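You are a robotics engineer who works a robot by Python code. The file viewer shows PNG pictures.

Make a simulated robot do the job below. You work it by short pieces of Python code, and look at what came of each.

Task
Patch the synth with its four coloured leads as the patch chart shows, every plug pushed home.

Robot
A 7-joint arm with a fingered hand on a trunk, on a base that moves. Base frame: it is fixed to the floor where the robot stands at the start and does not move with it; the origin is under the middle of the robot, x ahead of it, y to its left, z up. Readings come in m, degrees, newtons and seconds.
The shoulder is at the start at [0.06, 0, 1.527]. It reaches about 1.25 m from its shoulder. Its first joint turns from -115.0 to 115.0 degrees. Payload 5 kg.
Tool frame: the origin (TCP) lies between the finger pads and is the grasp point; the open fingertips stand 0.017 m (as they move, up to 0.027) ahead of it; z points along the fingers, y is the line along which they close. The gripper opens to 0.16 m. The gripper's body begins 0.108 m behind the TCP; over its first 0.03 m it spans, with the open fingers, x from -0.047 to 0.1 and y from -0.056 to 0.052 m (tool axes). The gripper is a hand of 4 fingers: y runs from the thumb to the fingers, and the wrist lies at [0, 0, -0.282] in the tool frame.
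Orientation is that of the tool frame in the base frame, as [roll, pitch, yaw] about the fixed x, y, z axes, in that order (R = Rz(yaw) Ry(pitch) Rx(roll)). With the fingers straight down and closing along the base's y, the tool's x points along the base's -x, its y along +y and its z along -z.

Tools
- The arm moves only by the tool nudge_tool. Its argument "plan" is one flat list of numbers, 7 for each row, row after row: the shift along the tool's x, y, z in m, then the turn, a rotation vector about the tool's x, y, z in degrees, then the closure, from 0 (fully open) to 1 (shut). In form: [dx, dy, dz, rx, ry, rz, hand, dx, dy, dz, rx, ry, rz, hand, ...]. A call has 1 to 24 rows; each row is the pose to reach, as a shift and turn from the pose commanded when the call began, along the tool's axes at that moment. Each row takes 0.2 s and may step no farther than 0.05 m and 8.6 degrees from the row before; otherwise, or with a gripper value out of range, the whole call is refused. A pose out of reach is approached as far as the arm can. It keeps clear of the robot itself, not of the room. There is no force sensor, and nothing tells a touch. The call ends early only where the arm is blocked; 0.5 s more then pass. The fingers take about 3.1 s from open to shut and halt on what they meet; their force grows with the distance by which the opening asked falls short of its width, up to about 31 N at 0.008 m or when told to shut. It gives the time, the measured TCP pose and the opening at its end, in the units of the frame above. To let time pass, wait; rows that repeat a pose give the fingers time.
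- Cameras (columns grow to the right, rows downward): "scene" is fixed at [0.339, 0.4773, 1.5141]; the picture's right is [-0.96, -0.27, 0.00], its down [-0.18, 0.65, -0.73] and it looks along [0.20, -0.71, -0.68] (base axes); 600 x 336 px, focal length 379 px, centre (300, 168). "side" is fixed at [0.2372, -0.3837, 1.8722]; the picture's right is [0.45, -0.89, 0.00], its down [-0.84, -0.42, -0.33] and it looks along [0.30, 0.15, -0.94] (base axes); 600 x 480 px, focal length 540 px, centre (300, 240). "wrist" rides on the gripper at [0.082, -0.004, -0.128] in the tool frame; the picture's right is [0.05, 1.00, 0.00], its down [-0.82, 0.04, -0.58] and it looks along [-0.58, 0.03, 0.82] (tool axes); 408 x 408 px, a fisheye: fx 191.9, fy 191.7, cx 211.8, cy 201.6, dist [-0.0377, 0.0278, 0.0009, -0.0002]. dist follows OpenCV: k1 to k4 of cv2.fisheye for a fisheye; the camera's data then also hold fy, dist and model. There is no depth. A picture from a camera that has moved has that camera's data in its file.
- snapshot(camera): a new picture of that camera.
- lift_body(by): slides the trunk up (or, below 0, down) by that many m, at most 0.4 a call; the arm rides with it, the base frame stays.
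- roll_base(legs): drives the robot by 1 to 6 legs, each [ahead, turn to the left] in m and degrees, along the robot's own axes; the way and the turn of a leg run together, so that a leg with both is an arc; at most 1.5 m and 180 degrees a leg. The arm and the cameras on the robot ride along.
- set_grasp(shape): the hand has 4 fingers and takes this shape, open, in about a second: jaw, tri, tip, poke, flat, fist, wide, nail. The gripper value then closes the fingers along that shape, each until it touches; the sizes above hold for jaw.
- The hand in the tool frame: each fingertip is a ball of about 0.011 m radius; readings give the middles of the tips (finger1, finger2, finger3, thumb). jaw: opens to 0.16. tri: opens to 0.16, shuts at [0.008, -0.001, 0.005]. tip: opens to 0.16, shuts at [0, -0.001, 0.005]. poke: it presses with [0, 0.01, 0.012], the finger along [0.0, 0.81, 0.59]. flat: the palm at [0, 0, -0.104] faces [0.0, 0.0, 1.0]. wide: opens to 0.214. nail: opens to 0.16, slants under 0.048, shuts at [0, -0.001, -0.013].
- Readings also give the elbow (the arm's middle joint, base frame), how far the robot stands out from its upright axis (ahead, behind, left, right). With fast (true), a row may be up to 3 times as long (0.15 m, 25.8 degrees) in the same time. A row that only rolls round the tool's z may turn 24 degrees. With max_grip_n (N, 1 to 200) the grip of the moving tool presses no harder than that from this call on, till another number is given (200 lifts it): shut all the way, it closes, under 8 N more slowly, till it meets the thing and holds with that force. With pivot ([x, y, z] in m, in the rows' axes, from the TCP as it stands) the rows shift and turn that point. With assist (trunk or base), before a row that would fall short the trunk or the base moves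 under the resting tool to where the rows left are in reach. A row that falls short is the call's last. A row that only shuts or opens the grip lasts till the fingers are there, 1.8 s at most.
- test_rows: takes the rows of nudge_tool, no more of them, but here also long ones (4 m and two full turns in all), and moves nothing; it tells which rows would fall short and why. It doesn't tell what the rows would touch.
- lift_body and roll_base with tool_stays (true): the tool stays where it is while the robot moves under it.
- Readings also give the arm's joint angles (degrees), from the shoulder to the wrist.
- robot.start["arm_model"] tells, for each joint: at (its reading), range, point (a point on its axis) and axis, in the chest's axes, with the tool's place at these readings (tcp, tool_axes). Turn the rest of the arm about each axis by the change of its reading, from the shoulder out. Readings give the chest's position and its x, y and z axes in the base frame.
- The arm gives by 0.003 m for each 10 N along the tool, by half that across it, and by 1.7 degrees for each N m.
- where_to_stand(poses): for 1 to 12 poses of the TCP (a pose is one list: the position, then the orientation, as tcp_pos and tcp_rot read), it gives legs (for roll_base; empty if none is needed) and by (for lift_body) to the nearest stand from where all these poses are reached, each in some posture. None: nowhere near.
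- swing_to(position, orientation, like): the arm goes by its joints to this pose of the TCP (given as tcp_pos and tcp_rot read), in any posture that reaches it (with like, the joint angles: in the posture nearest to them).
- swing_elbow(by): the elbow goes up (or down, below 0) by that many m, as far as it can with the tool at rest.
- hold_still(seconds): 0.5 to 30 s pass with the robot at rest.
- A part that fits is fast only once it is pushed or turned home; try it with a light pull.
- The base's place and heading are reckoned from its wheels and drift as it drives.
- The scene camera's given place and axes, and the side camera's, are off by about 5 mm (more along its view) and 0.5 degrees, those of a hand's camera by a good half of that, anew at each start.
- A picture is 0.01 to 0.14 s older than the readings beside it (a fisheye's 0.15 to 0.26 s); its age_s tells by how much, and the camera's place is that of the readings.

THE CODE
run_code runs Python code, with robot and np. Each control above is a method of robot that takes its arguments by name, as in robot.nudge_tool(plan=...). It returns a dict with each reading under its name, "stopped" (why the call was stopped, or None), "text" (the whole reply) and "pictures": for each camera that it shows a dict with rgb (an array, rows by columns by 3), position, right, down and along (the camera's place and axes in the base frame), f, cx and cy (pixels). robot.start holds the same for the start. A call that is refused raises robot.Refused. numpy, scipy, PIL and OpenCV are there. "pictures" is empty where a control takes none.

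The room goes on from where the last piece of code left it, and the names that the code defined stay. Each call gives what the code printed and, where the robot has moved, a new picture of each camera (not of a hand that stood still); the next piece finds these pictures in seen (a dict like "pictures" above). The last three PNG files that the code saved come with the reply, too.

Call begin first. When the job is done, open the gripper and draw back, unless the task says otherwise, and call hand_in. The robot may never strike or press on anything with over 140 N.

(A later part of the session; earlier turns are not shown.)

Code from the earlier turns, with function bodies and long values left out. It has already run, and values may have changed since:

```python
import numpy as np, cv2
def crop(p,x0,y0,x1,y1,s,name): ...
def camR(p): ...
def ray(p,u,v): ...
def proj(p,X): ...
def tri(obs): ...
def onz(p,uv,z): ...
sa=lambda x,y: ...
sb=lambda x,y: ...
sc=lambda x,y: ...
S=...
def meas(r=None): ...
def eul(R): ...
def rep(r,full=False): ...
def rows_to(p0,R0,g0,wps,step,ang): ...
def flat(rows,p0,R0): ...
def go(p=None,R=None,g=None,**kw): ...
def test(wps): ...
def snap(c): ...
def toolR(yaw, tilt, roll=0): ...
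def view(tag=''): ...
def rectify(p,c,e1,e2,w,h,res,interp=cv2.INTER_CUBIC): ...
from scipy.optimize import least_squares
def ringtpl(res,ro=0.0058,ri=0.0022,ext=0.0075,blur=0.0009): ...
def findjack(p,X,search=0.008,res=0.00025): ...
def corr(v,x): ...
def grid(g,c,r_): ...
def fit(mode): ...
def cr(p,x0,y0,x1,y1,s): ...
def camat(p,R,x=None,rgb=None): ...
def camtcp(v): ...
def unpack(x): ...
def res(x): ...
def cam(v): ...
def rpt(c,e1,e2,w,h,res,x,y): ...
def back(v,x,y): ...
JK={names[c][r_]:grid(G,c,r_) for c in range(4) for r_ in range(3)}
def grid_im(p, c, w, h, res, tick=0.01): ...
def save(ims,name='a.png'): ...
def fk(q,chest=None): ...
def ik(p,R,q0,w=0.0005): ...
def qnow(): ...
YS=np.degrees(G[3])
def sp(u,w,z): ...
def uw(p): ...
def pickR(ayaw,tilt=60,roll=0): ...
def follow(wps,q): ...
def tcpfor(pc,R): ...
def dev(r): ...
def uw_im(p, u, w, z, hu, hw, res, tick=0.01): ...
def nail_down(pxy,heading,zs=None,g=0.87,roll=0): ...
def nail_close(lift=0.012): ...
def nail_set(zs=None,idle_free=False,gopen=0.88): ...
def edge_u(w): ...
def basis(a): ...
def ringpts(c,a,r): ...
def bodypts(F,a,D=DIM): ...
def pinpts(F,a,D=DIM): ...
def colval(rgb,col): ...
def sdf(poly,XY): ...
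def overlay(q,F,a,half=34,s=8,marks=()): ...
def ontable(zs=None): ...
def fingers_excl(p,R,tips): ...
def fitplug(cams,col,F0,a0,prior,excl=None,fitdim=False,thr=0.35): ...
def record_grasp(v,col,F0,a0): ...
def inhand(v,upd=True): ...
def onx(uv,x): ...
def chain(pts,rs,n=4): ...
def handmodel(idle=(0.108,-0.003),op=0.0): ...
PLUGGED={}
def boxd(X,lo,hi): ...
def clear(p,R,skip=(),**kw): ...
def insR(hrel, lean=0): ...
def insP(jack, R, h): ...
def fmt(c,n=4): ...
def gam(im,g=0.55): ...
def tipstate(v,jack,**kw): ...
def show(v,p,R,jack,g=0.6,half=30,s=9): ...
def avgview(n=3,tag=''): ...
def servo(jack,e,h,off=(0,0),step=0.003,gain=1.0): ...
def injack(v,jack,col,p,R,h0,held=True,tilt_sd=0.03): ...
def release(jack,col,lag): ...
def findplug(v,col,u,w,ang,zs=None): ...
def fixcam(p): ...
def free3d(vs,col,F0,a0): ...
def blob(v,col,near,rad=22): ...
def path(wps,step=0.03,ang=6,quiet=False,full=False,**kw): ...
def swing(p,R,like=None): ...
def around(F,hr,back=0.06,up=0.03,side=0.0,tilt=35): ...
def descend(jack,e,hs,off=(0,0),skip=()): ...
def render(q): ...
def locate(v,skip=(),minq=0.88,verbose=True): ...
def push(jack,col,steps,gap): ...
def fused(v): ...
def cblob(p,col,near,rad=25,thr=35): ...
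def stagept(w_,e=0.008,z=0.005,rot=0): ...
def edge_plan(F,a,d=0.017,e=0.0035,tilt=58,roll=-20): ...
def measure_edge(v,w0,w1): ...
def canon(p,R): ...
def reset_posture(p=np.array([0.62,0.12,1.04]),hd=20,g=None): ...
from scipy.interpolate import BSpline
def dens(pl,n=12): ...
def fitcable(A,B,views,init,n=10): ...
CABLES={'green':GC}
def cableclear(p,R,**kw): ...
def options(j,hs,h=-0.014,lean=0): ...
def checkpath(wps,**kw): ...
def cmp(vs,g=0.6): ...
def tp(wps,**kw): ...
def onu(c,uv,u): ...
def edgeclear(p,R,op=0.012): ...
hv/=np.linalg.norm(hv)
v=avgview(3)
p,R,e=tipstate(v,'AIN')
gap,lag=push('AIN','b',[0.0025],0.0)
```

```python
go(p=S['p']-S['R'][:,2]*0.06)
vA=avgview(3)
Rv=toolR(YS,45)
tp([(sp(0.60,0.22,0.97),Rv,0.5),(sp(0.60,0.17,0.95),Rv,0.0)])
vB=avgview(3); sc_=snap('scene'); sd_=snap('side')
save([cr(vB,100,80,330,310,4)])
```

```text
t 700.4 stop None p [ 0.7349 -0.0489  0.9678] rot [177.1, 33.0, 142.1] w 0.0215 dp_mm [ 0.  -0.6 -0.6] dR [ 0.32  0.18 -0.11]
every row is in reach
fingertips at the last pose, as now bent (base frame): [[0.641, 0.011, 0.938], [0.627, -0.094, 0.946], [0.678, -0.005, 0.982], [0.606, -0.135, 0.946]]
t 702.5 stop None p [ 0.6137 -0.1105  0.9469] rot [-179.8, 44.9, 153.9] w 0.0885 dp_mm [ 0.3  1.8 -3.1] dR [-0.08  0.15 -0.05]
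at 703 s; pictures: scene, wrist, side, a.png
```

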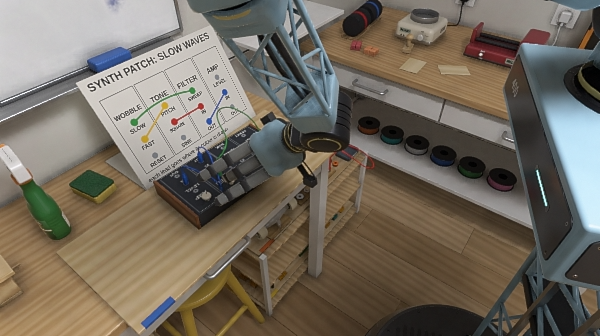

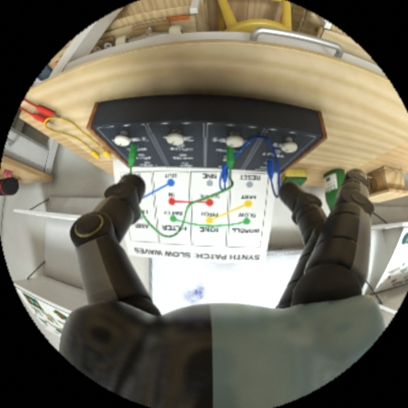

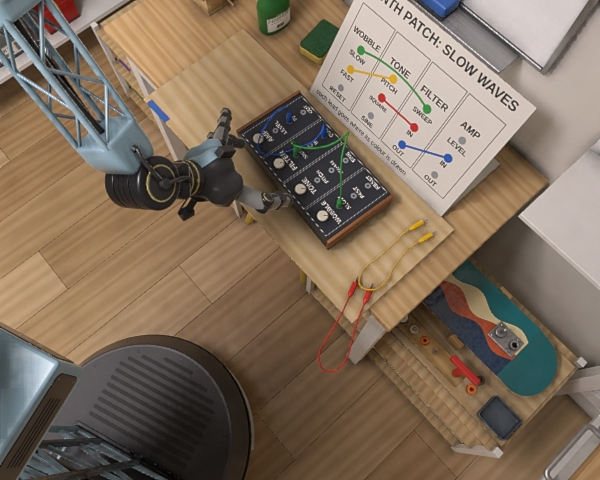

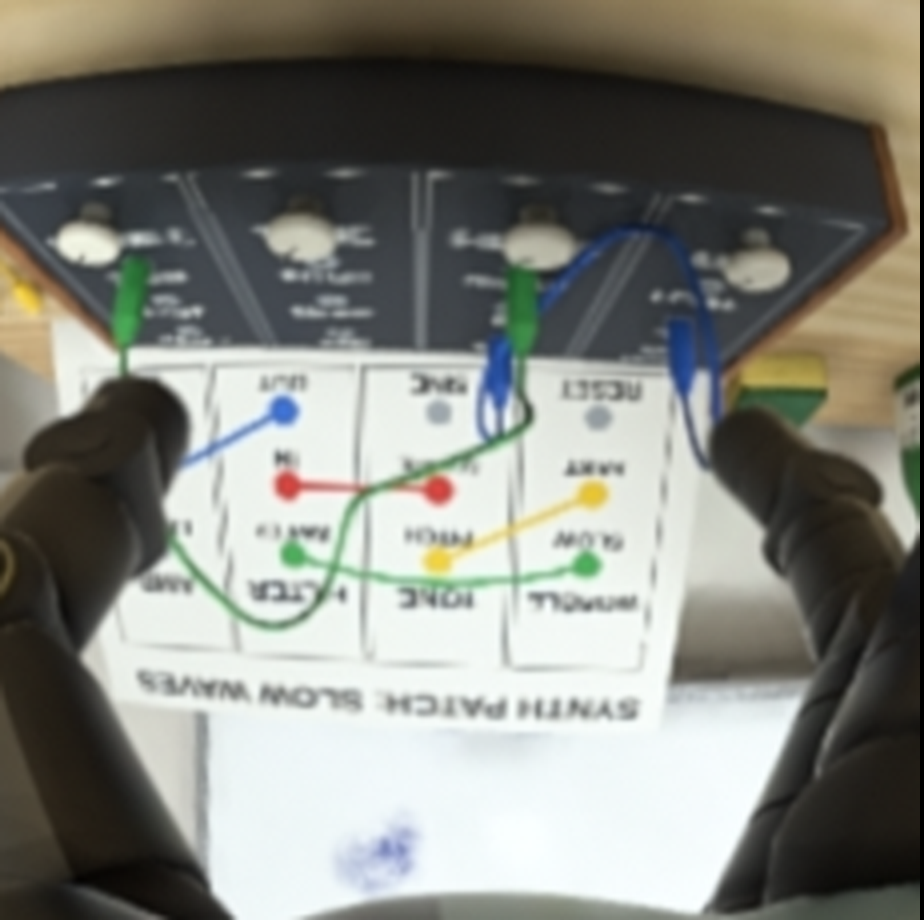

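```python
Rv=toolR(YS,10)
tp([(sp(0.62,0.19,1.03),toolR(YS,25),0.0),(sp(0.72,0.20,1.04),Rv,0.0)])
vC=avgview(3); sc_=snap('scene'); sd_=snap('side')
save([cr(vC,130,100,300,250,6),cr(sd_,235,90,400,250,5)])
```

```text
every row is in reach
fingertips at the last pose, as now bent (base frame): [[0.76, -0.014, 1.047], [0.775, -0.058, 1.034], [0.814, -0.038, 1.06], [0.695, -0.219, 1.036]]
t 706.0 stop None p [ 0.7339 -0.1371  1.0376] rot [179.9, 9.8, 154.1] w 0.1601 dp_mm [-0.4  1.2 -2.4] dR [0.18 0.14 0.31]
at 706 s; pictures: scene, wrist, side, a.png
```

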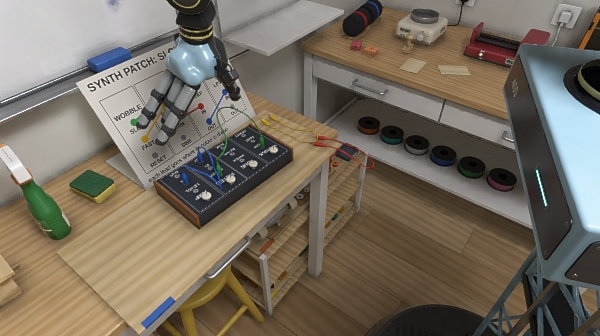

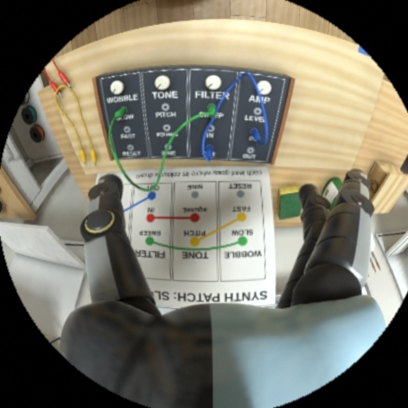

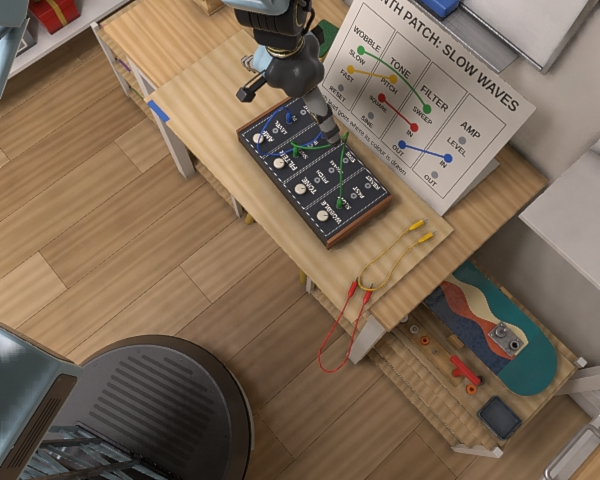

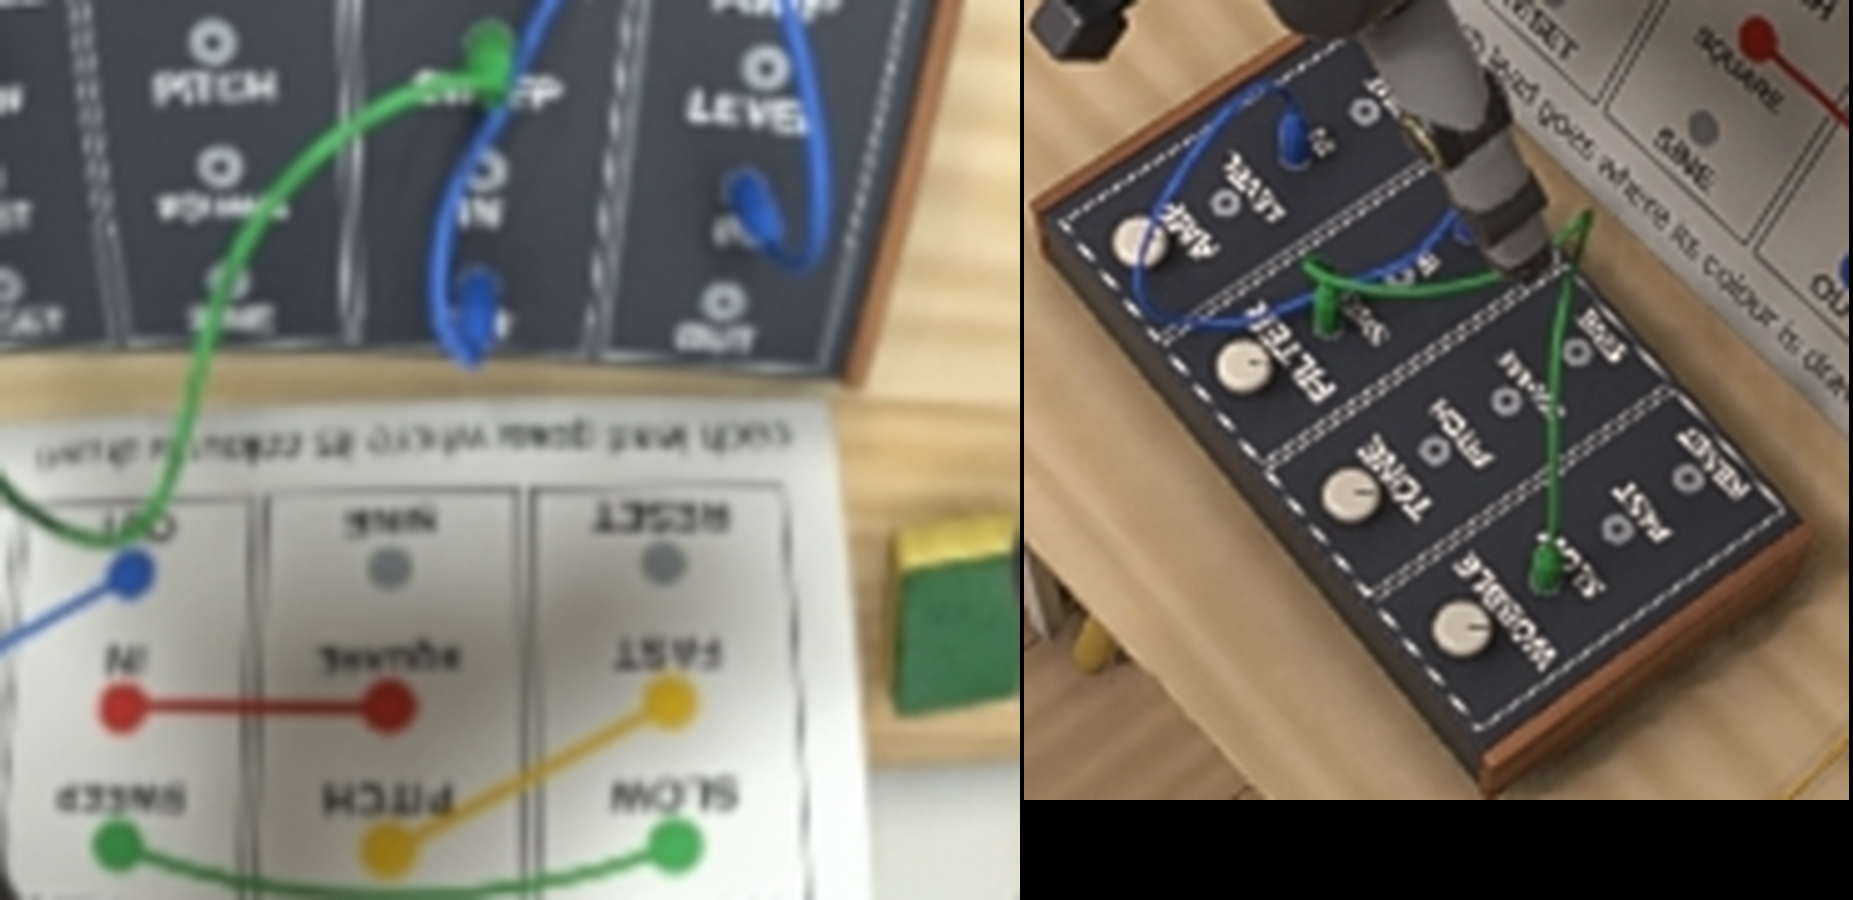

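```python
P0=dict(PLUGGED); print(P0, list(JK.keys()))
def opts(j,extra,hs,lean=0):
    PLUGGED.clear(); PLUGGED.update(P0); PLUGGED.update({k:'x' for k in extra})
    print('==',j,'with',extra)
    for h in hs:
        R_=insR(h,lean) if lean else insR(h); p_=insP(j,R_,-0.014)
        print('  ',h,fmt(clear(p_,R_,skip=(j,))))
    PLUGGED.clear(); PLUGGED.update(P0)
hs=range(-90,121,15)
opts('FIN',[],hs); opts('SQUARE',['FIN'],hs); opts('FAST',['FIN','SQUARE'],hs); opts('PITCH',['FIN','SQUARE','FAST'],hs)
```

```text
{'SWEEP': 'g', 'SLOW': 'g', 'FOUT': 'b', 'AIN': 'b'} ['SLOW', 'FAST', 'RESET', 'PITCH', 'SQUARE', 'SINE', 'SWEEP', 'FIN', 'FOUT', 'LEVEL', 'AIN', 'AOUT']
== FIN with []
   -90 f2-FOUT -7 thumb-SWEEP -5 thumb-synth 4 f2-synth 5
   -75 thumb-SWEEP -13 f2-FOUT 1 thumb-synth 4 f2-synth 5
   -60 thumb-SWEEP -13 thumb-synth 4 f2-synth 5 f1-synth 7
   -45 thumb-SWEEP -7 f1-synth 2 thumb-synth 4 f2-synth 5
   -30 thumb-SWEEP 2 f1-synth 2 thumb-synth 4 f2-synth 5
   -15 f1-synth 2 thumb-synth 4 f2-synth 5 thumb-SWEEP 11
   0 f1-synth 2 thumb-synth 4 f2-synth 5 thumb-SWEEP 19
   15 f1-synth 2 thumb-synth 4 f1-knob3 4 f2-synth 5
   30 f1-knob3 -11 f1-synth 2 thumb-synth 4 f2-synth 5
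   45 f2-SWEEP -1 f1-knob3 1 f1-synth 2 thumb-synth 4
   60 f2-SWEEP -9 f1-synth 2 thumb-synth 4 f1-knob2 5
   75 f2-SWEEP -12 thumb-FOUT 2 f1-knob2 3 f1-synth 3
   90 f2-SWEEP -7 thumb-FOUT -5 f1-synth 2 thumb-synth 4
   105 thumb-FOUT -13 f1-knob1 -5 f2-SWEEP 1 f1-synth 2
   120 thumb-FOUT -13 f1-knob1 -11 f1-synth 2 thumb-synth 4
== SQUARE with ['FIN']
   -90 thumb-synth 4 f2-synth 5 f1-chart 14 cam-AIN 28
   -75 thumb-synth 4 f2-synth 5 f1-FOUT 14 f1-synth 20
   -60 f1-FOUT 1 thumb-synth 4 f2-synth 5 f1-synth 7
   -45 f1-synth 2 thumb-synth 4 f1-FOUT 5 f2-synth 5
   -30 f1-synth 2 thumb-synth 4 f2-synth 5 f1-FIN 9
   -15 f1-AIN 1 f1-synth 2 thumb-synth 4 f2-synth 5
   0 f1-SWEEP 1 f1-synth 2 thumb-synth 4 f2-synth 5
   15 f1-synth 2 thumb-synth 4 f1-knob2 4 f2-synth 5
   30 f1-knob2 -11 f1-synth 2 thumb-synth 4 f2-synth 5
   45 f1-knob2 1 f1-synth 2 thumb-synth 4 f2-synth 5
   60 f1-synth 2 thumb-synth 4 f1-knob1 5 f2-synth 5
   75 f1-knob1 3 f1-synth 3 thumb-synth 4 f2-synth 5
   90 f1-synth 2 thumb-synth 4 f2-synth 5 f1-knob0 14
   105 f1-knob0 -5 f1-synth 2 thumb-synth 4 f2-synth 5
   120 f1-knob0 -11 f1-SLOW 1 f1-synth 2 thumb-synth 4
== FAST with ['FIN', 'SQUARE']
   -90 thumb-SLOW -5 thumb-synth 4 f2-synth 5 f1-chart 19
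   -75 thumb-SLOW -13 thumb-synth 4 f2-synth 5 f1-synth 20
   -60 thumb-SLOW -13 thumb-synth 4 f2-synth 5 f1-synth 7
   -45 thumb-SLOW -7 f1-synth 2 thumb-synth 4 f2-synth 5
   -30 thumb-SLOW 2 f1-synth 2 thumb-synth 4 f1-FOUT 5
   -15 f1-FIN 1 f1-synth 2 thumb-synth 4 f2-synth 5
   0 f1-synth 2 thumb-synth 4 f2-synth 5 f1-SWEEP 6
   15 f1-synth 2 thumb-synth 4 f1-knob1 4 f2-synth 5
   30 f1-knob1 -11 f1-synth 2 thumb-synth 4 f2-synth 5
   45 f2-SLOW -1 f1-knob1 1 f1-synth 2 thumb-synth 4
   60 f2-SLOW -9 f1-synth 2 thumb-synth 4 f1-knob0 5
   75 f2-SLOW -12 f1-knob0 3 f1-synth 3 thumb-synth 4
   90 f2-SLOW -7 f1-synth 2 thumb-synth 4 f2-synth 5
   105 f2-SLOW 1 f1-synth 2 thumb-synth 4 f2-synth 5
   120 thumb-synth 4 f2-synth 5 f2-SLOW 8 f1-synth 18
== PITCH with ['FIN', 'SQUARE', 'FAST']
   -90 f2-SQUARE -7 thumb-knob1 1 f1-synth 3 thumb-synth 4
   -75 f1-FOUT -10 thumb-knob1 -0 f2-SQUARE 1 f1-synth 2
   -60 f1-FOUT -9 thumb-knob1 0 f1-FIN 1 f1-synth 2
   -45 f1-synth 2 thumb-synth 4 thumb-knob1 4 f1-FIN 5
   -30 f3-FOUT 1 f1-synth 2 thumb-synth 4 f1-AIN 5
   -15 f1-synth 2 thumb-synth 4 f2-synth 5 f3-FIN 12
   0 f1-synth 2 thumb-synth 4 f1-knob3 4 f1-knob2 5
   15 f1-knob2 0 f1-synth 2 thumb-synth 4 f2-synth 5
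   30 thumb-synth 4 f2-synth 5 f1-synth 6 thumb-SLOW 7
   45 thumb-synth 4 f2-synth 5 f2-knob1 7 thumb-SQUARE 11
   60 f2-knob1 3 thumb-synth 4 f2-synth 5 thumb-SQUARE 6
   75 f2-knob1 1 thumb-SQUARE 2 thumb-synth 4 f2-synth 5
   90 thumb-SQUARE -5 f2-knob1 2 thumb-synth 4 f2-synth 5
   105 thumb-SQUARE -13 thumb-synth 4 f2-synth 5 f2-knob1 6
   120 thumb-SQUARE -13 f1-knob0 3 thumb-synth 4 f2-synth 5
at 706 s; pictures: none, as the robot has not moved
```

```python
import cv2
def drawcab(c,curves,box,s):
    im=np.ascontiguousarray(np.array(cr(c,*box,s)))
    for X in curves:
        for x in X[::2]:
            q=proj(c,x); cv2.circle(im,(int((q[0]+0.5-box[0])*s),int((q[1]+0.5-box[1])*s)),2,(255,0,255),-1)
    return im
Cg=CABLES['green']; print(type(Cg),np.shape(Cg))
cC=cam(vC); cB=cam(vB); sc2=fixcam(sc_); sd2=fixcam(sd_)
save([drawcab(cC,[Cg],(90,55,290,215),4),drawcab(sc2,[Cg],(160,90,300,230),4.5)])
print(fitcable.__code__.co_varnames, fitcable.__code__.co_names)
```

```text
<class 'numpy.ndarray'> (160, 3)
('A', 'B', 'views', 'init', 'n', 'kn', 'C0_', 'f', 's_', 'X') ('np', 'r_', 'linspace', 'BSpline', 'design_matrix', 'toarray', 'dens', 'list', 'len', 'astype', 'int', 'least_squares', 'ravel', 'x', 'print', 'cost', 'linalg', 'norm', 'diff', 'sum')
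at 706 s; pictures: a.png
```

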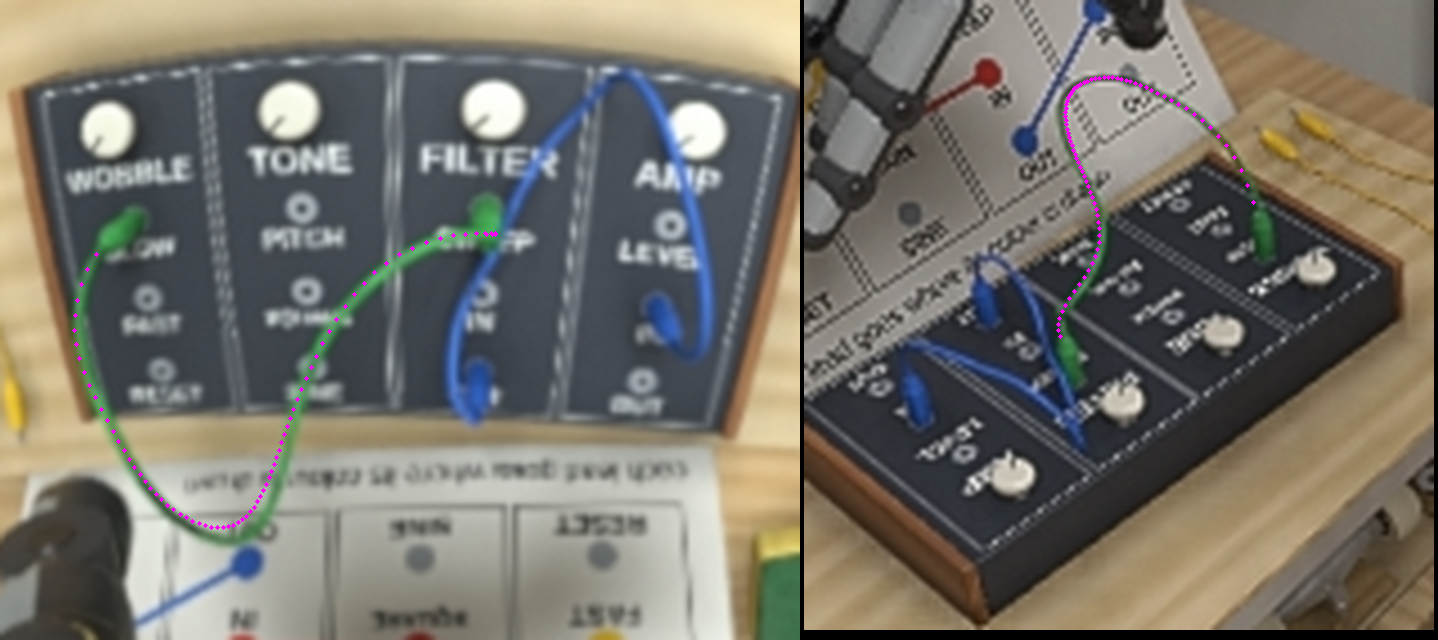

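```python
def pdens(P_,n):
    P_=np.array(P_,float); d=np.r_[0,np.cumsum(np.linalg.norm(np.diff(P_,axis=0),axis=1))]
    t=np.linspace(0,d[-1],n); return np.stack([np.interp(t,d,P_[:,i]) for i in range(P_.shape[1])],1)
def projs(c,X): return np.array([proj(c,x) for x in X])
def cabfit(A,B,views,init,n=12,L=None,up=(True,True)):
    kn=np.r_[[0]*3,np.linspace(0,1,n-2),[1]*3]
    M=BSpline.design_matrix(np.linspace(0,1,90),kn,3).toarray()
    C0=pdens([A]+list(init)+[B],n)
    vv=[(c,pdens(p,max(8,3*len(p)))) for c,p in views]
    def cur(x): return M@np.vstack([A,x.reshape(-1,3),B])
    def f(x):
        X=cur(x); C=np.vstack([A,x.reshape(-1,3),B]); out=[]
        for c,p in vv:
            q=projs(c,X); a=q[:-1]; d=q[1:]-a
            t=np.clip(((p[:,None]-a[None])*d[None]).sum(2)/np.maximum((d*d).sum(1),1e-9),0,1)
            out.append(np.linalg.norm(p[:,None]-a[None]-t[...,None]*d[None],axis=2).min(1))
        out.append(np.diff(C,2,axis=0).ravel()*40)
        sl=np.linalg.norm(np.diff(X,axis=0),axis=1); out.append((sl-sl.mean())*150)
        if up[0]: out.append((C[1]-C[0])[:2]*200)
        if up[1]: out.append((C[-2]-C[-1])[:2]*200)
        if L: out.append([(sl.sum()-L)*200])
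        return np.concatenate(out)
    s_=least_squares(f,C0[1:-1].ravel(),x_scale=0.01,max_nfev=25)
    X=cur(s_.x); print('cost %.1f len %.3f'%(s_.cost,np.linalg.norm(np.diff(X,axis=0),axis=1).sum()))
    return X
def px(box,s,pts,dx=0): return [(box[0]+(x-dx)/s-0.5,box[1]+y/s-0.5) for x,y in pts]
pw=px((90,55),4,[(472,418),(455,395),(455,330),(490,260),(535,170),(590,100),(622,73),(655,105),(690,195),(708,290),(700,345),(685,355)])
ps=px((160,90),4.5,[(980,265),(990,257),(1020,285),(1045,345),(1070,410),(1082,445),(1060,412),(1020,382),(960,360),(915,345),(906,352)],804)
pd_=px((235,90),5,[(1450,225),(1400,265),(1330,293),(1260,318),(1190,328),(1145,310),(1142,260),(1170,190),(1220,120),(1262,90),(1287,95)],1024)
top=lambda j: JK[j]+np.array([0,0,0.032])
Cb=cabfit(top('FOUT'),top('AIN'),[(cC,pw),(sc2,ps),(sd2,pd_)],[sp(0.77,0.195,0.915),sp(0.74,0.195,0.905),sp(0.70,0.21,0.88),sp(0.645,0.24,0.865),sp(0.69,0.28,0.90),sp(0.735,0.285,0.915)])
CABLES['blue']=Cb
for x in Cb[::5]: print(uw(x))
save([drawcab(cC,[Cg,Cb],(90,55,290,215),4),drawcab(sc2,[Cg,Cb],(160,90,300,230),4.5)])
```

```text
cost 15.0 len 0.330
[0.7793 0.1985 0.8876]
[0.7718 0.1926 0.9003]
[0.7564 0.1884 0.8935]
[0.74   0.1914 0.8835]
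[0.7223 0.1989 0.8743]
[0.7028 0.2073 0.8666]
[0.6838 0.2161 0.8615]
[0.6675 0.2251 0.86  ]
[0.6545 0.2325 0.864 ]
[0.6454 0.2369 0.8744]
[0.6419 0.2403 0.8884]
[0.6452 0.2444 0.9027]
[0.6548 0.2499 0.9142]
[0.6693 0.2566 0.921 ]
[0.6866 0.2635 0.9241]
[0.7047 0.2692 0.9243]
[0.7223 0.2722 0.9205]
[0.7368 0.2721 0.9089]
at 706 s; pictures: a.png
```

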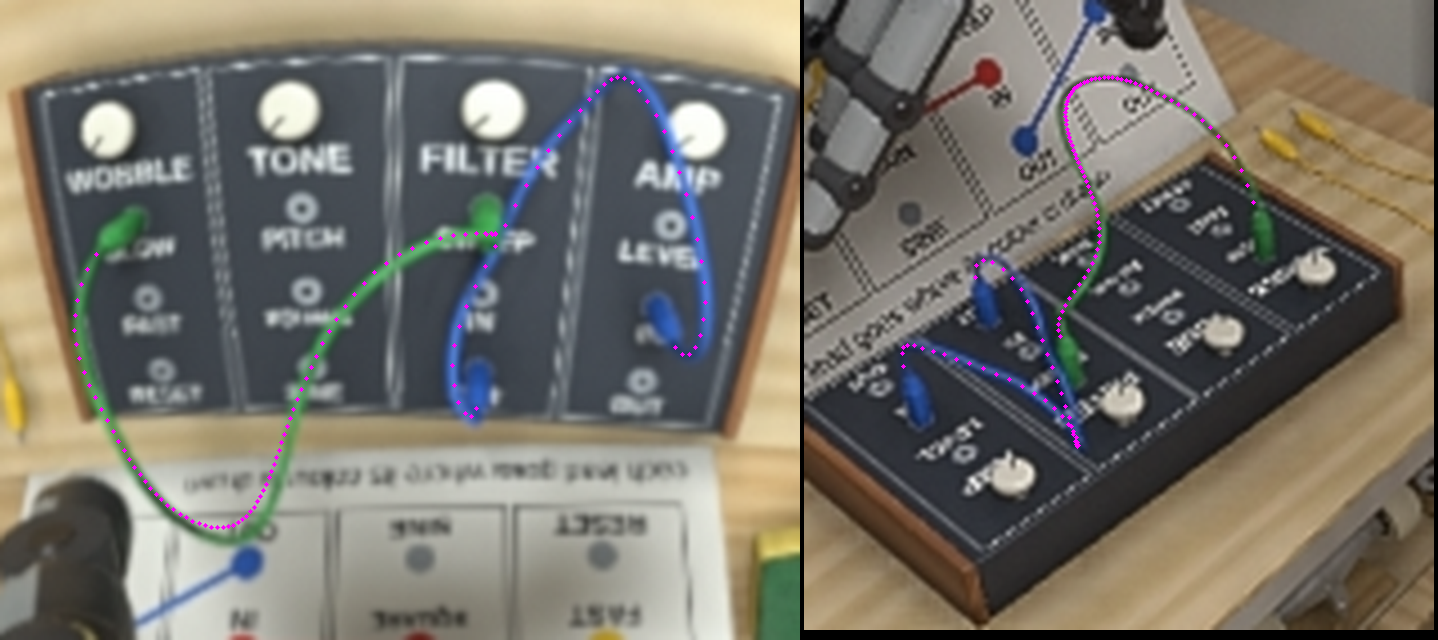

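```python
def pose(u,w_,z,hd,tilt=0,roll=0):
    R_=toolR(YS+hd,tilt,roll); return tcpfor(sp(u,w_,z),R_),R_
plan=[(0.667,0.256,0.98,24),(0.667,0.256,0.905,24),(0.67,0.26,0.96,35),(0.72,0.27,0.995,60),(0.78,0.29,0.985,80),(0.805,0.34,0.945,80),(0.81,0.365,0.915,80)]
for q in plan:
    p_,R_=pose(*q); print(q,fmt(clear(p_,R_,op=0.008)),'|',fmt(cableclear(p_,R_,op=0.008)))
print(test([pose(*q) for q in plan])['text'])
```

```text
(0.667, 0.256, 0.98, 24) thumb-SWEEP 85 f2-knob3 94 thumb-knob2 99 thumb-knob3 100 | f2~blue 49 thumb~blue 50 thumb~green 59 f2~green 94
(0.667, 0.256, 0.905, 24) f2-knob3 19 thumb-SWEEP 28 thumb-knob2 31 thumb-knob3 33 | thumb~blue 14 thumb~green 14 f2~blue 15 f2~green 73
(0.67, 0.26, 0.96, 35) thumb-SWEEP 68 f2-knob3 74 thumb-AIN 79 thumb-knob3 80 | thumb~blue 29 f2~blue 32 thumb~green 47 f2~green 86
(0.72, 0.27, 0.995, 60) thumb-AIN 92 f2-AIN 98 thumb-FOUT 110 thumb-SWEEP 110 | f2~blue 58 thumb~blue 65 thumb~green 96 f1~blue 96
(0.78, 0.29, 0.985, 80) f2-AIN 84 thumb-AIN 99 thumb-chart 105 f1-knob3 108 | f1~blue 60 f2~blue 62 f3~blue 88 thumb~blue 88
(0.805, 0.34, 0.945, 80) thumb-chart 61 f2-synth 78 thumb-synth 80 f1-AIN 82 | f1~blue 55 f2~blue 79 thumb~blue 104 f3~blue 109
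(0.81, 0.365, 0.915, 80) thumb-chart 42 f2-synth 61 f1-synth 61 thumb-synth 61 | f1~blue 70 f2~blue 93 thumb~blue 116 cam~blue 124
every row is in reach
fingertips at the last pose, as now bent (base frame): [[0.77, 0.019, 0.933], [0.815, 0.024, 0.914], [0.804, 0.069, 0.935], [0.962, -0.084, 0.916]]
every row is in reach
fingertips at the last pose, as now bent (base frame): [[0.77, 0.019, 0.933], [0.815, 0.024, 0.914], [0.804, 0.069, 0.935], [0.962, -0.084, 0.916]]
at 706 s; pictures: scene, wrist, side
```

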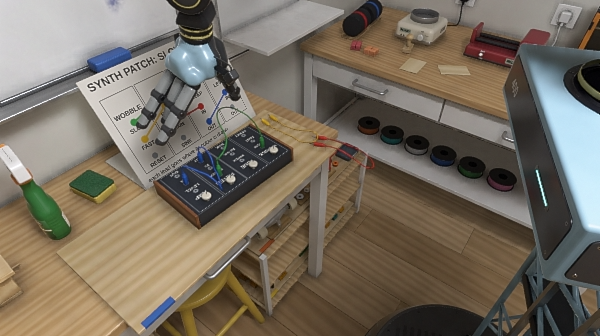

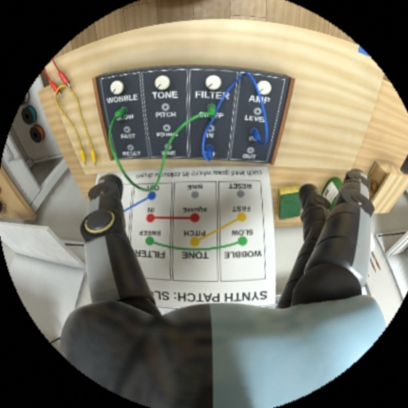

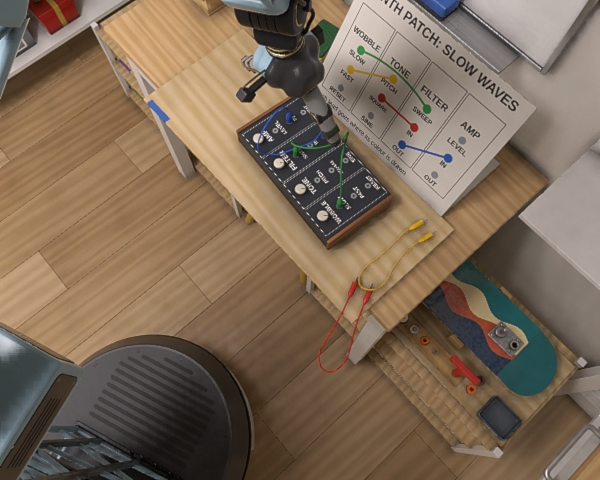

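```python
def W(q,g): 
    p_,R_=pose(*q); return (p_,R_,g)
go(g=0.8)
tp([W((0.69,0.24,1.04,12),0.8),W(plan[0],0.8),W(plan[1],0.8)],step=0.02)
va=view()
go(g=1.0,max_grip_n=5)
vb=view()
save([cr(va,130,130,290,260,4),cr(vb,130,130,290,260,4)])
```

```text
t 709.6 stop None p [ 0.734  -0.1368  1.0375] rot [179.9, 9.9, 154.0] w 0.031 dp_mm [-0.3  1.5 -2.5] dR [0.13 0.05 0.21]
every row is in reach
fingertips at the last pose, as now bent (base frame): [[0.686, 0.056, 0.92], [0.713, -0.041, 0.904], [0.746, 0.059, 0.924], [0.711, -0.093, 0.906]]
t 712.4 stop None p [ 0.7128 -0.0633  0.9108] rot [-179.9, -0.2, 177.9] w 0.0325 dp_mm [1.3 0.4 0.8] dR [-0.09  0.2   0.09]
t 714.8 stop None p [ 0.7129 -0.0632  0.9109] rot [-179.9, -0.1, 177.9] w 0.0004 dp_mm [1.4 0.5 0.9] dR [-0.1   0.1   0.09]
at 715 s; pictures: scene, wrist, side, a.png
```

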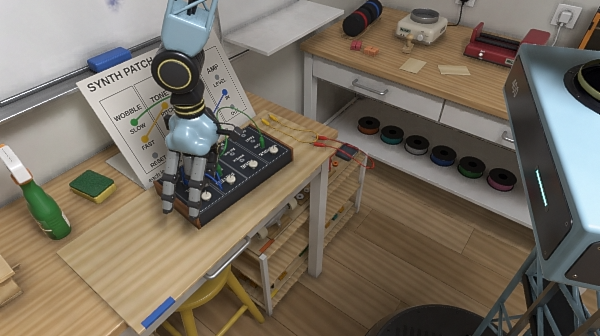

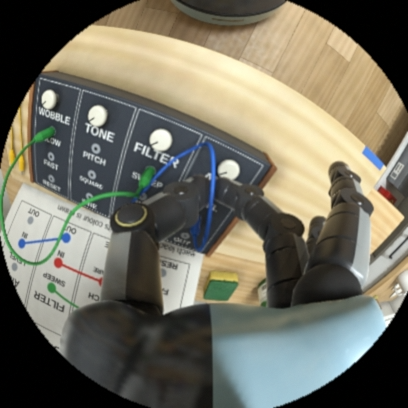

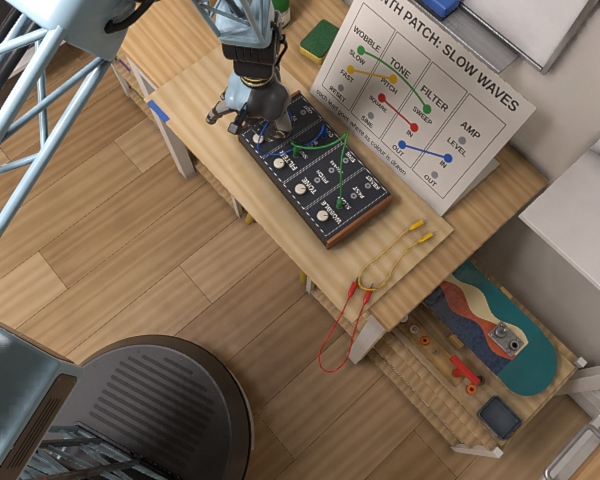

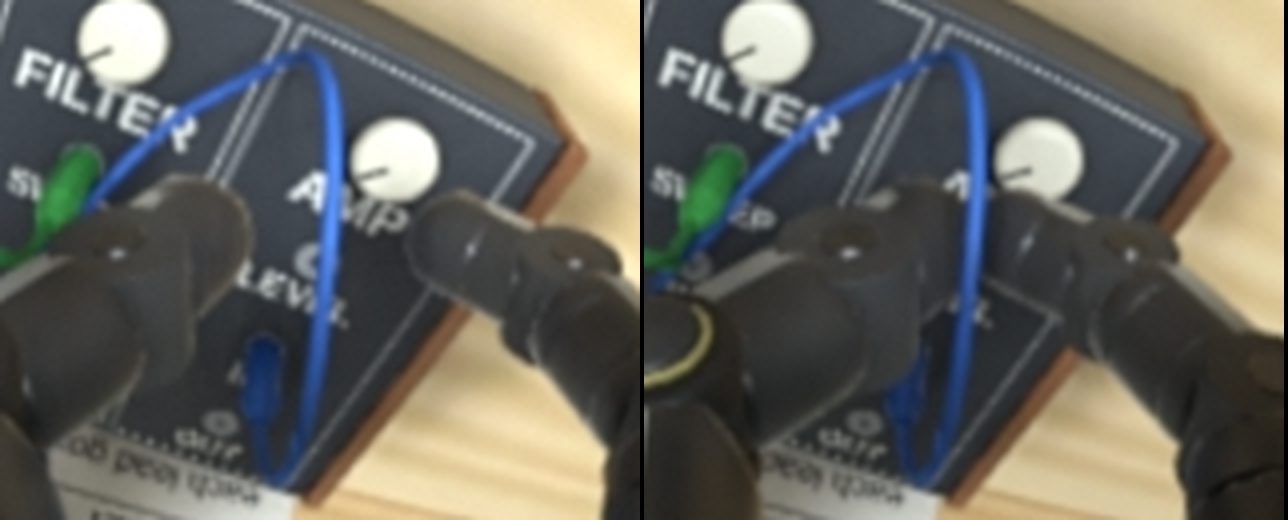

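```python
tp([W(plan[2],1.0),W(plan[3],1.0)],step=0.012,ang=5)
va=view(); sd_=snap('side'); sc_=snap('scene')
save([cr(va,100,100,300,280,4),cr(sc_,160,90,300,230,5)])
```

```text
every row is in reach
fingertips at the last pose, as now bent (base frame): [[0.681, -0.004, 1.001], [0.76, -0.068, 0.994], [0.73, 0.032, 1.002], [0.771, -0.084, 0.996]]
t 718.1 stop None p [ 0.7628 -0.0737  1.0003] rot [179.8, -0.3, -146.2] w 0.0004 dp_mm [-1.9  1.   0.3] dR [-0.    0.36 -0.01]
at 719 s; pictures: scene, wrist, side, a.png
```

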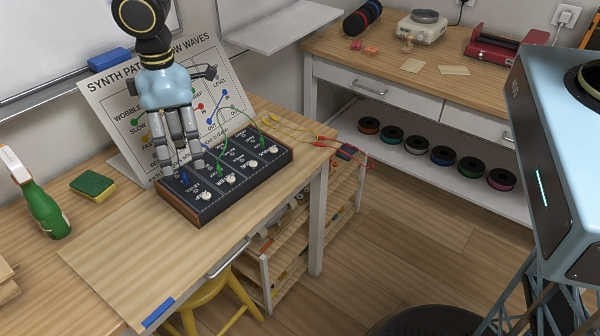

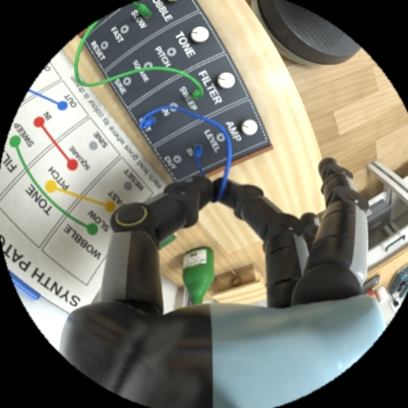

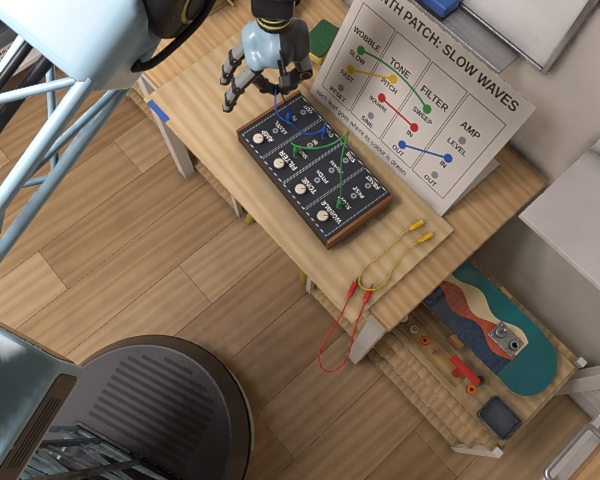

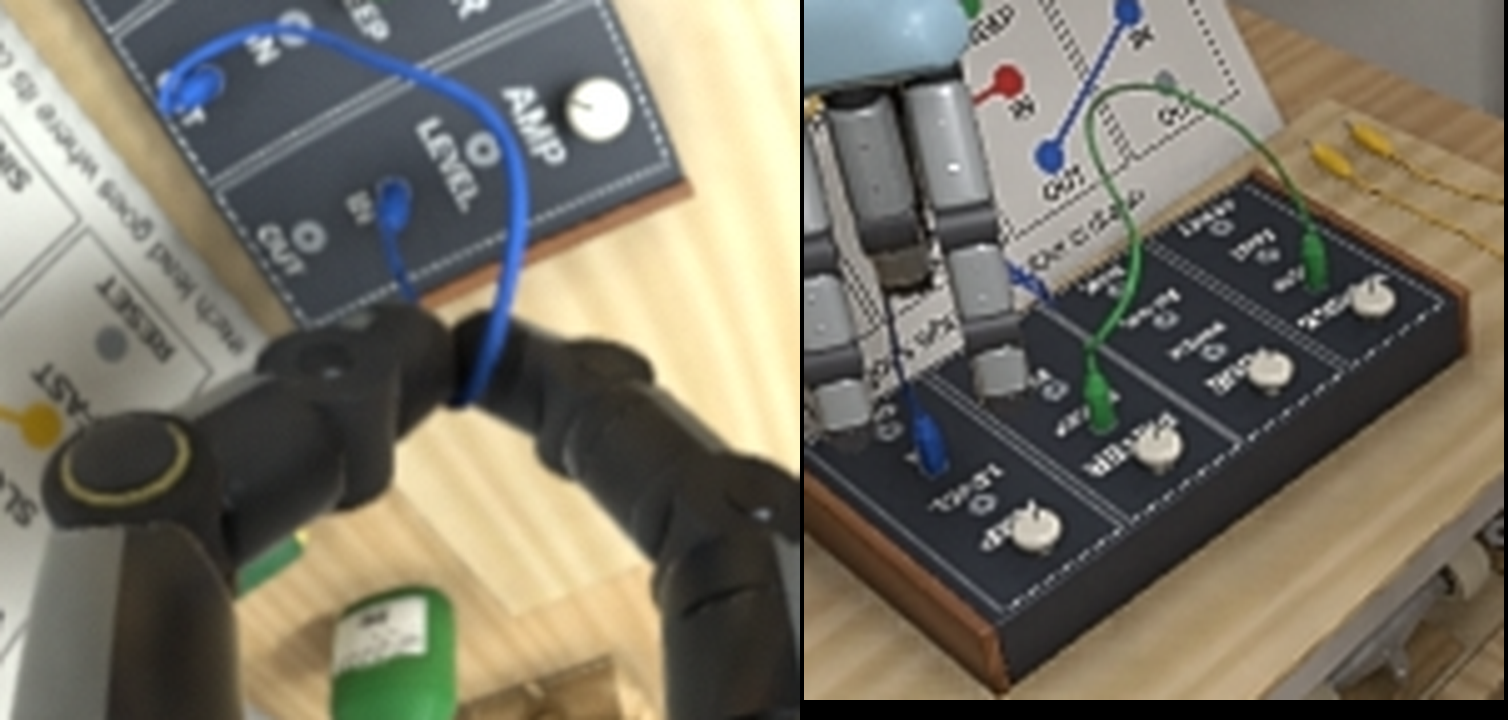

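```python
tp([W(plan[4],1.0),W(plan[5],1.0)],step=0.012,ang=5)
va=view(); sd_=snap('side'); sc_=snap('scene')
save([cr(va,100,80,300,260,4),cr(sd_,240,50,380,190,5)])
print(S['last']['gripper_width'])
```

```text
every row is in reach
fingertips at the last pose, as now bent (base frame): [[0.773, -0.015, 0.948], [0.865, -0.045, 0.944], [0.809, 0.034, 0.948], [0.881, -0.056, 0.946]]
t 721.5 stop None p [ 0.8727 -0.0496  0.9489] rot [-179.9, -0.1, -126.3] w 0.0004 dp_mm [ 1.1  0.  -1.1] dR [-0.14 -0.02 -0.11]
0.0004
at 722 s; pictures: scene, wrist, side, a.png
```

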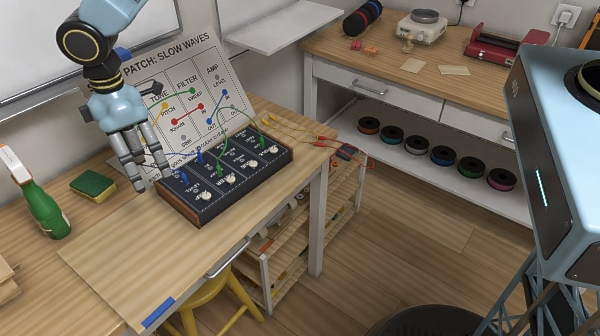

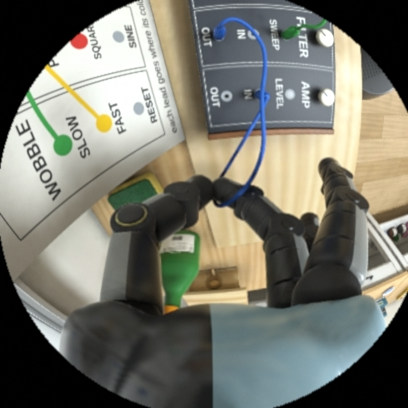

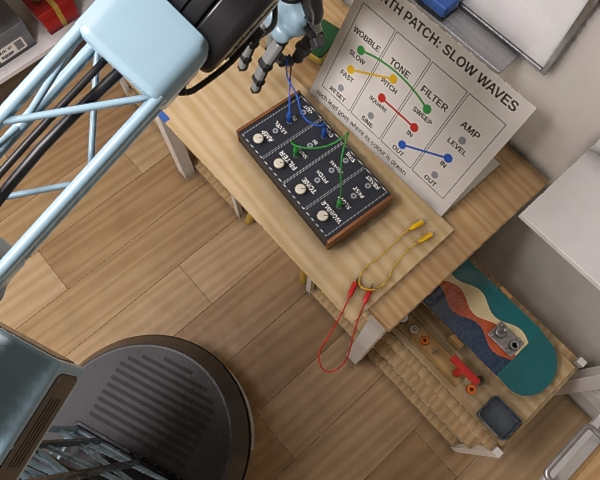

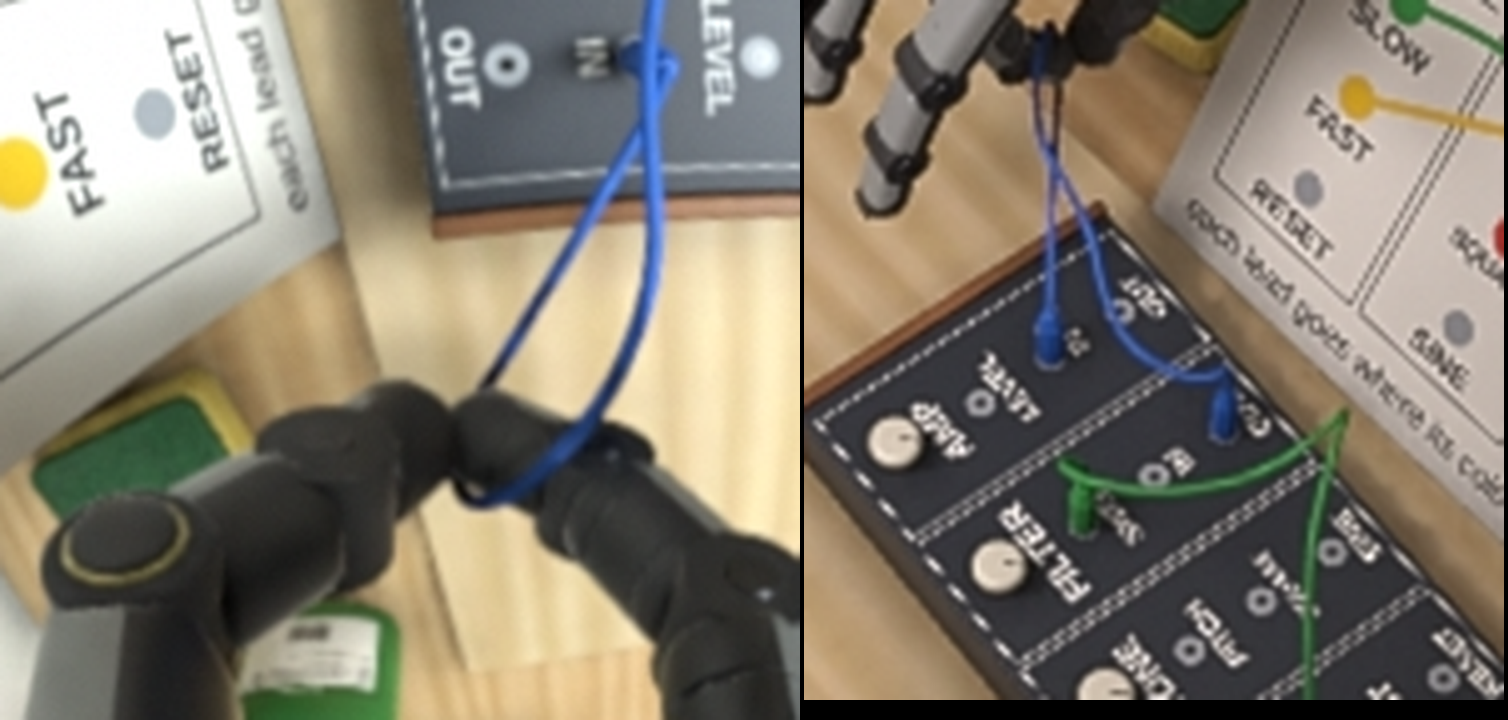

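```python
q1=(0.79,0.368,0.925,80); q2=(0.775,0.385,0.895,80)
for q in (q1,q2):
    p_,R_=pose(*q); print(q,fmt(clear(p_,R_,op=0.008)))
tp([W(q1,1.0),W(q2,1.0)],step=0.008,ang=5)
va=view(); sd_=snap('side'); sc_=snap('scene')
save([cr(va,130,10,330,230,3.2),cr(sd_,240,50,380,190,5)])
print(S['last']['gripper_width'])
```

```text
(0.79, 0.368, 0.925, 80) thumb-chart 64 thumb-synth 67 f2-synth 71 f1-synth 72
(0.775, 0.385, 0.895, 80) thumb-synth 55 f1-synth 56 f2-synth 62 thumb-chart 68
every row is in reach
fingertips at the last pose, as now bent (base frame): [[0.766, 0.039, 0.898], [0.858, 0.009, 0.894], [0.802, 0.087, 0.898], [0.873, -0.002, 0.896]]
t 724.5 stop None p [0.8634 0.0008 0.9   ] rot [-179.8, -0.2, -126.3] w 0.0004 dp_mm [-1.1 -3.2  0. ] dR [-0.28 -0.04 -0.11]
0.0004
at 725 s; pictures: scene, wrist, side, a.png
```

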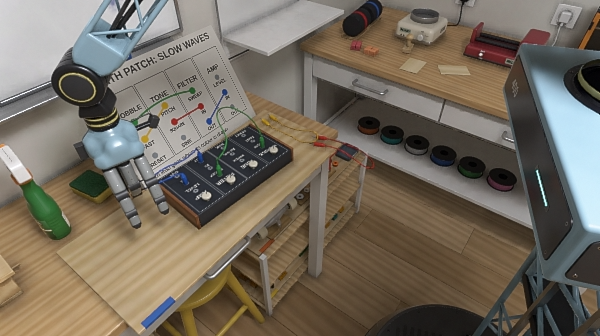

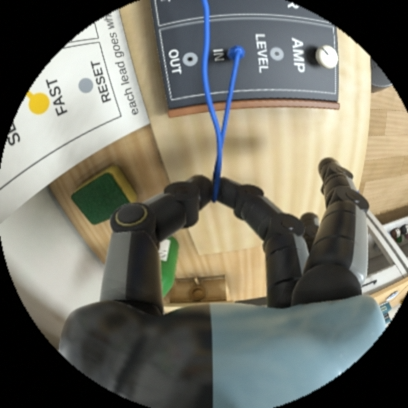

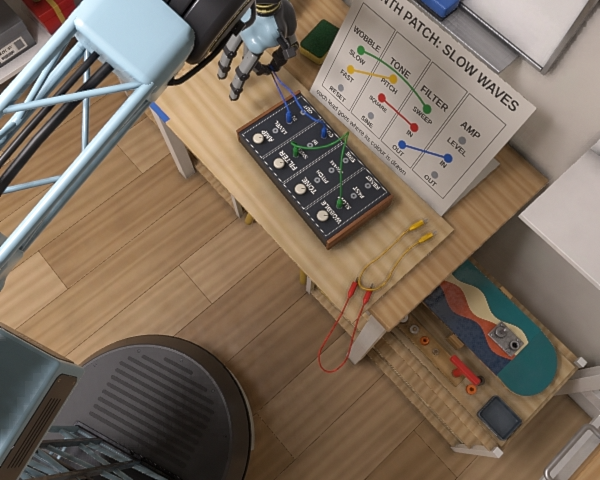

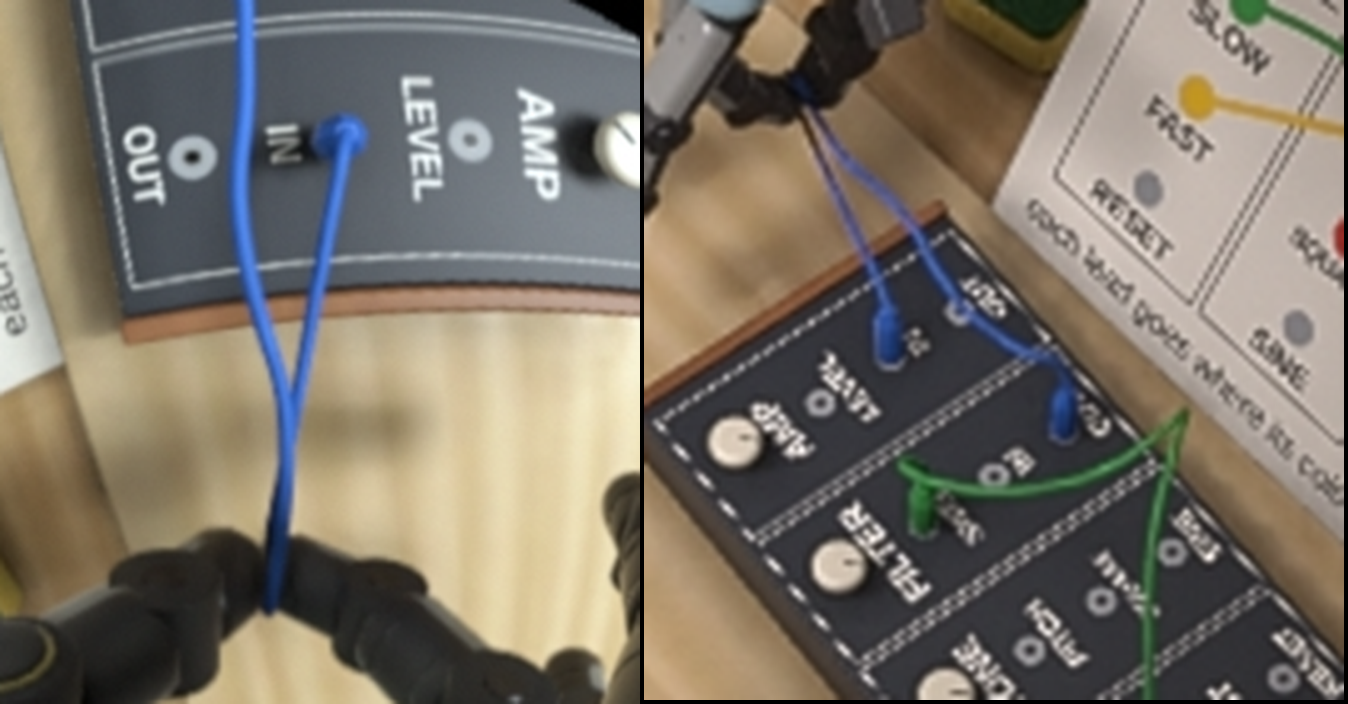

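```python
q3=(0.795,0.375,0.868,75)
p_,R_=pose(*q3); print(fmt(clear(p_,R_,op=0.015)))
tp([W(q3,1.0)],step=0.008)
go(g=0.75)
va=view()
tp([W((0.795,0.39,0.90,75),0.75),W((0.78,0.39,1.0,75),0.75)],step=0.015)
vb=view(); sd_=snap('side'); sc_=snap('scene')
save([cr(va,130,10,330,230,3),cr(vb,130,10,330,230,3)])
```

```text
thumb-chart 32 thumb-synth 34 f1-synth 41 f2-board 44
every row is in reach
fingertips at the last pose, as now bent (base frame): [[0.783, 0.029, 0.871], [0.872, -0.009, 0.867], [0.823, 0.075, 0.871], [0.886, -0.02, 0.869]]
t 726.6 stop None p [ 0.8758 -0.0151  0.8725] rot [179.9, -0.4, -130.9] w 0.0004 dp_mm [-2.3 -1.4 -0.5] dR [-0.24  0.34  0.29]
t 727.9 stop None p [ 0.8784 -0.0135  0.8724] rot [179.9, -0.3, -130.9] w 0.0417 dp_mm [ 0.3  0.2 -0.6] dR [-0.16  0.27  0.29]
every row is in reach
fingertips at the last pose, as now bent (base frame): [[0.758, 0.065, 1.02], [0.848, 0.027, 0.999], [0.797, 0.111, 1.02], [0.895, -0.015, 1.001]]
t 730.9 stop None p [0.8697 0.0059 1.0037] rot [-180.0, -0.3, -130.9] w 0.0414 dp_mm [-1.6 -0.4 -1.3] dR [-0.23  0.2   0.29]
at 731 s; pictures: scene, wrist, side, a.png
```

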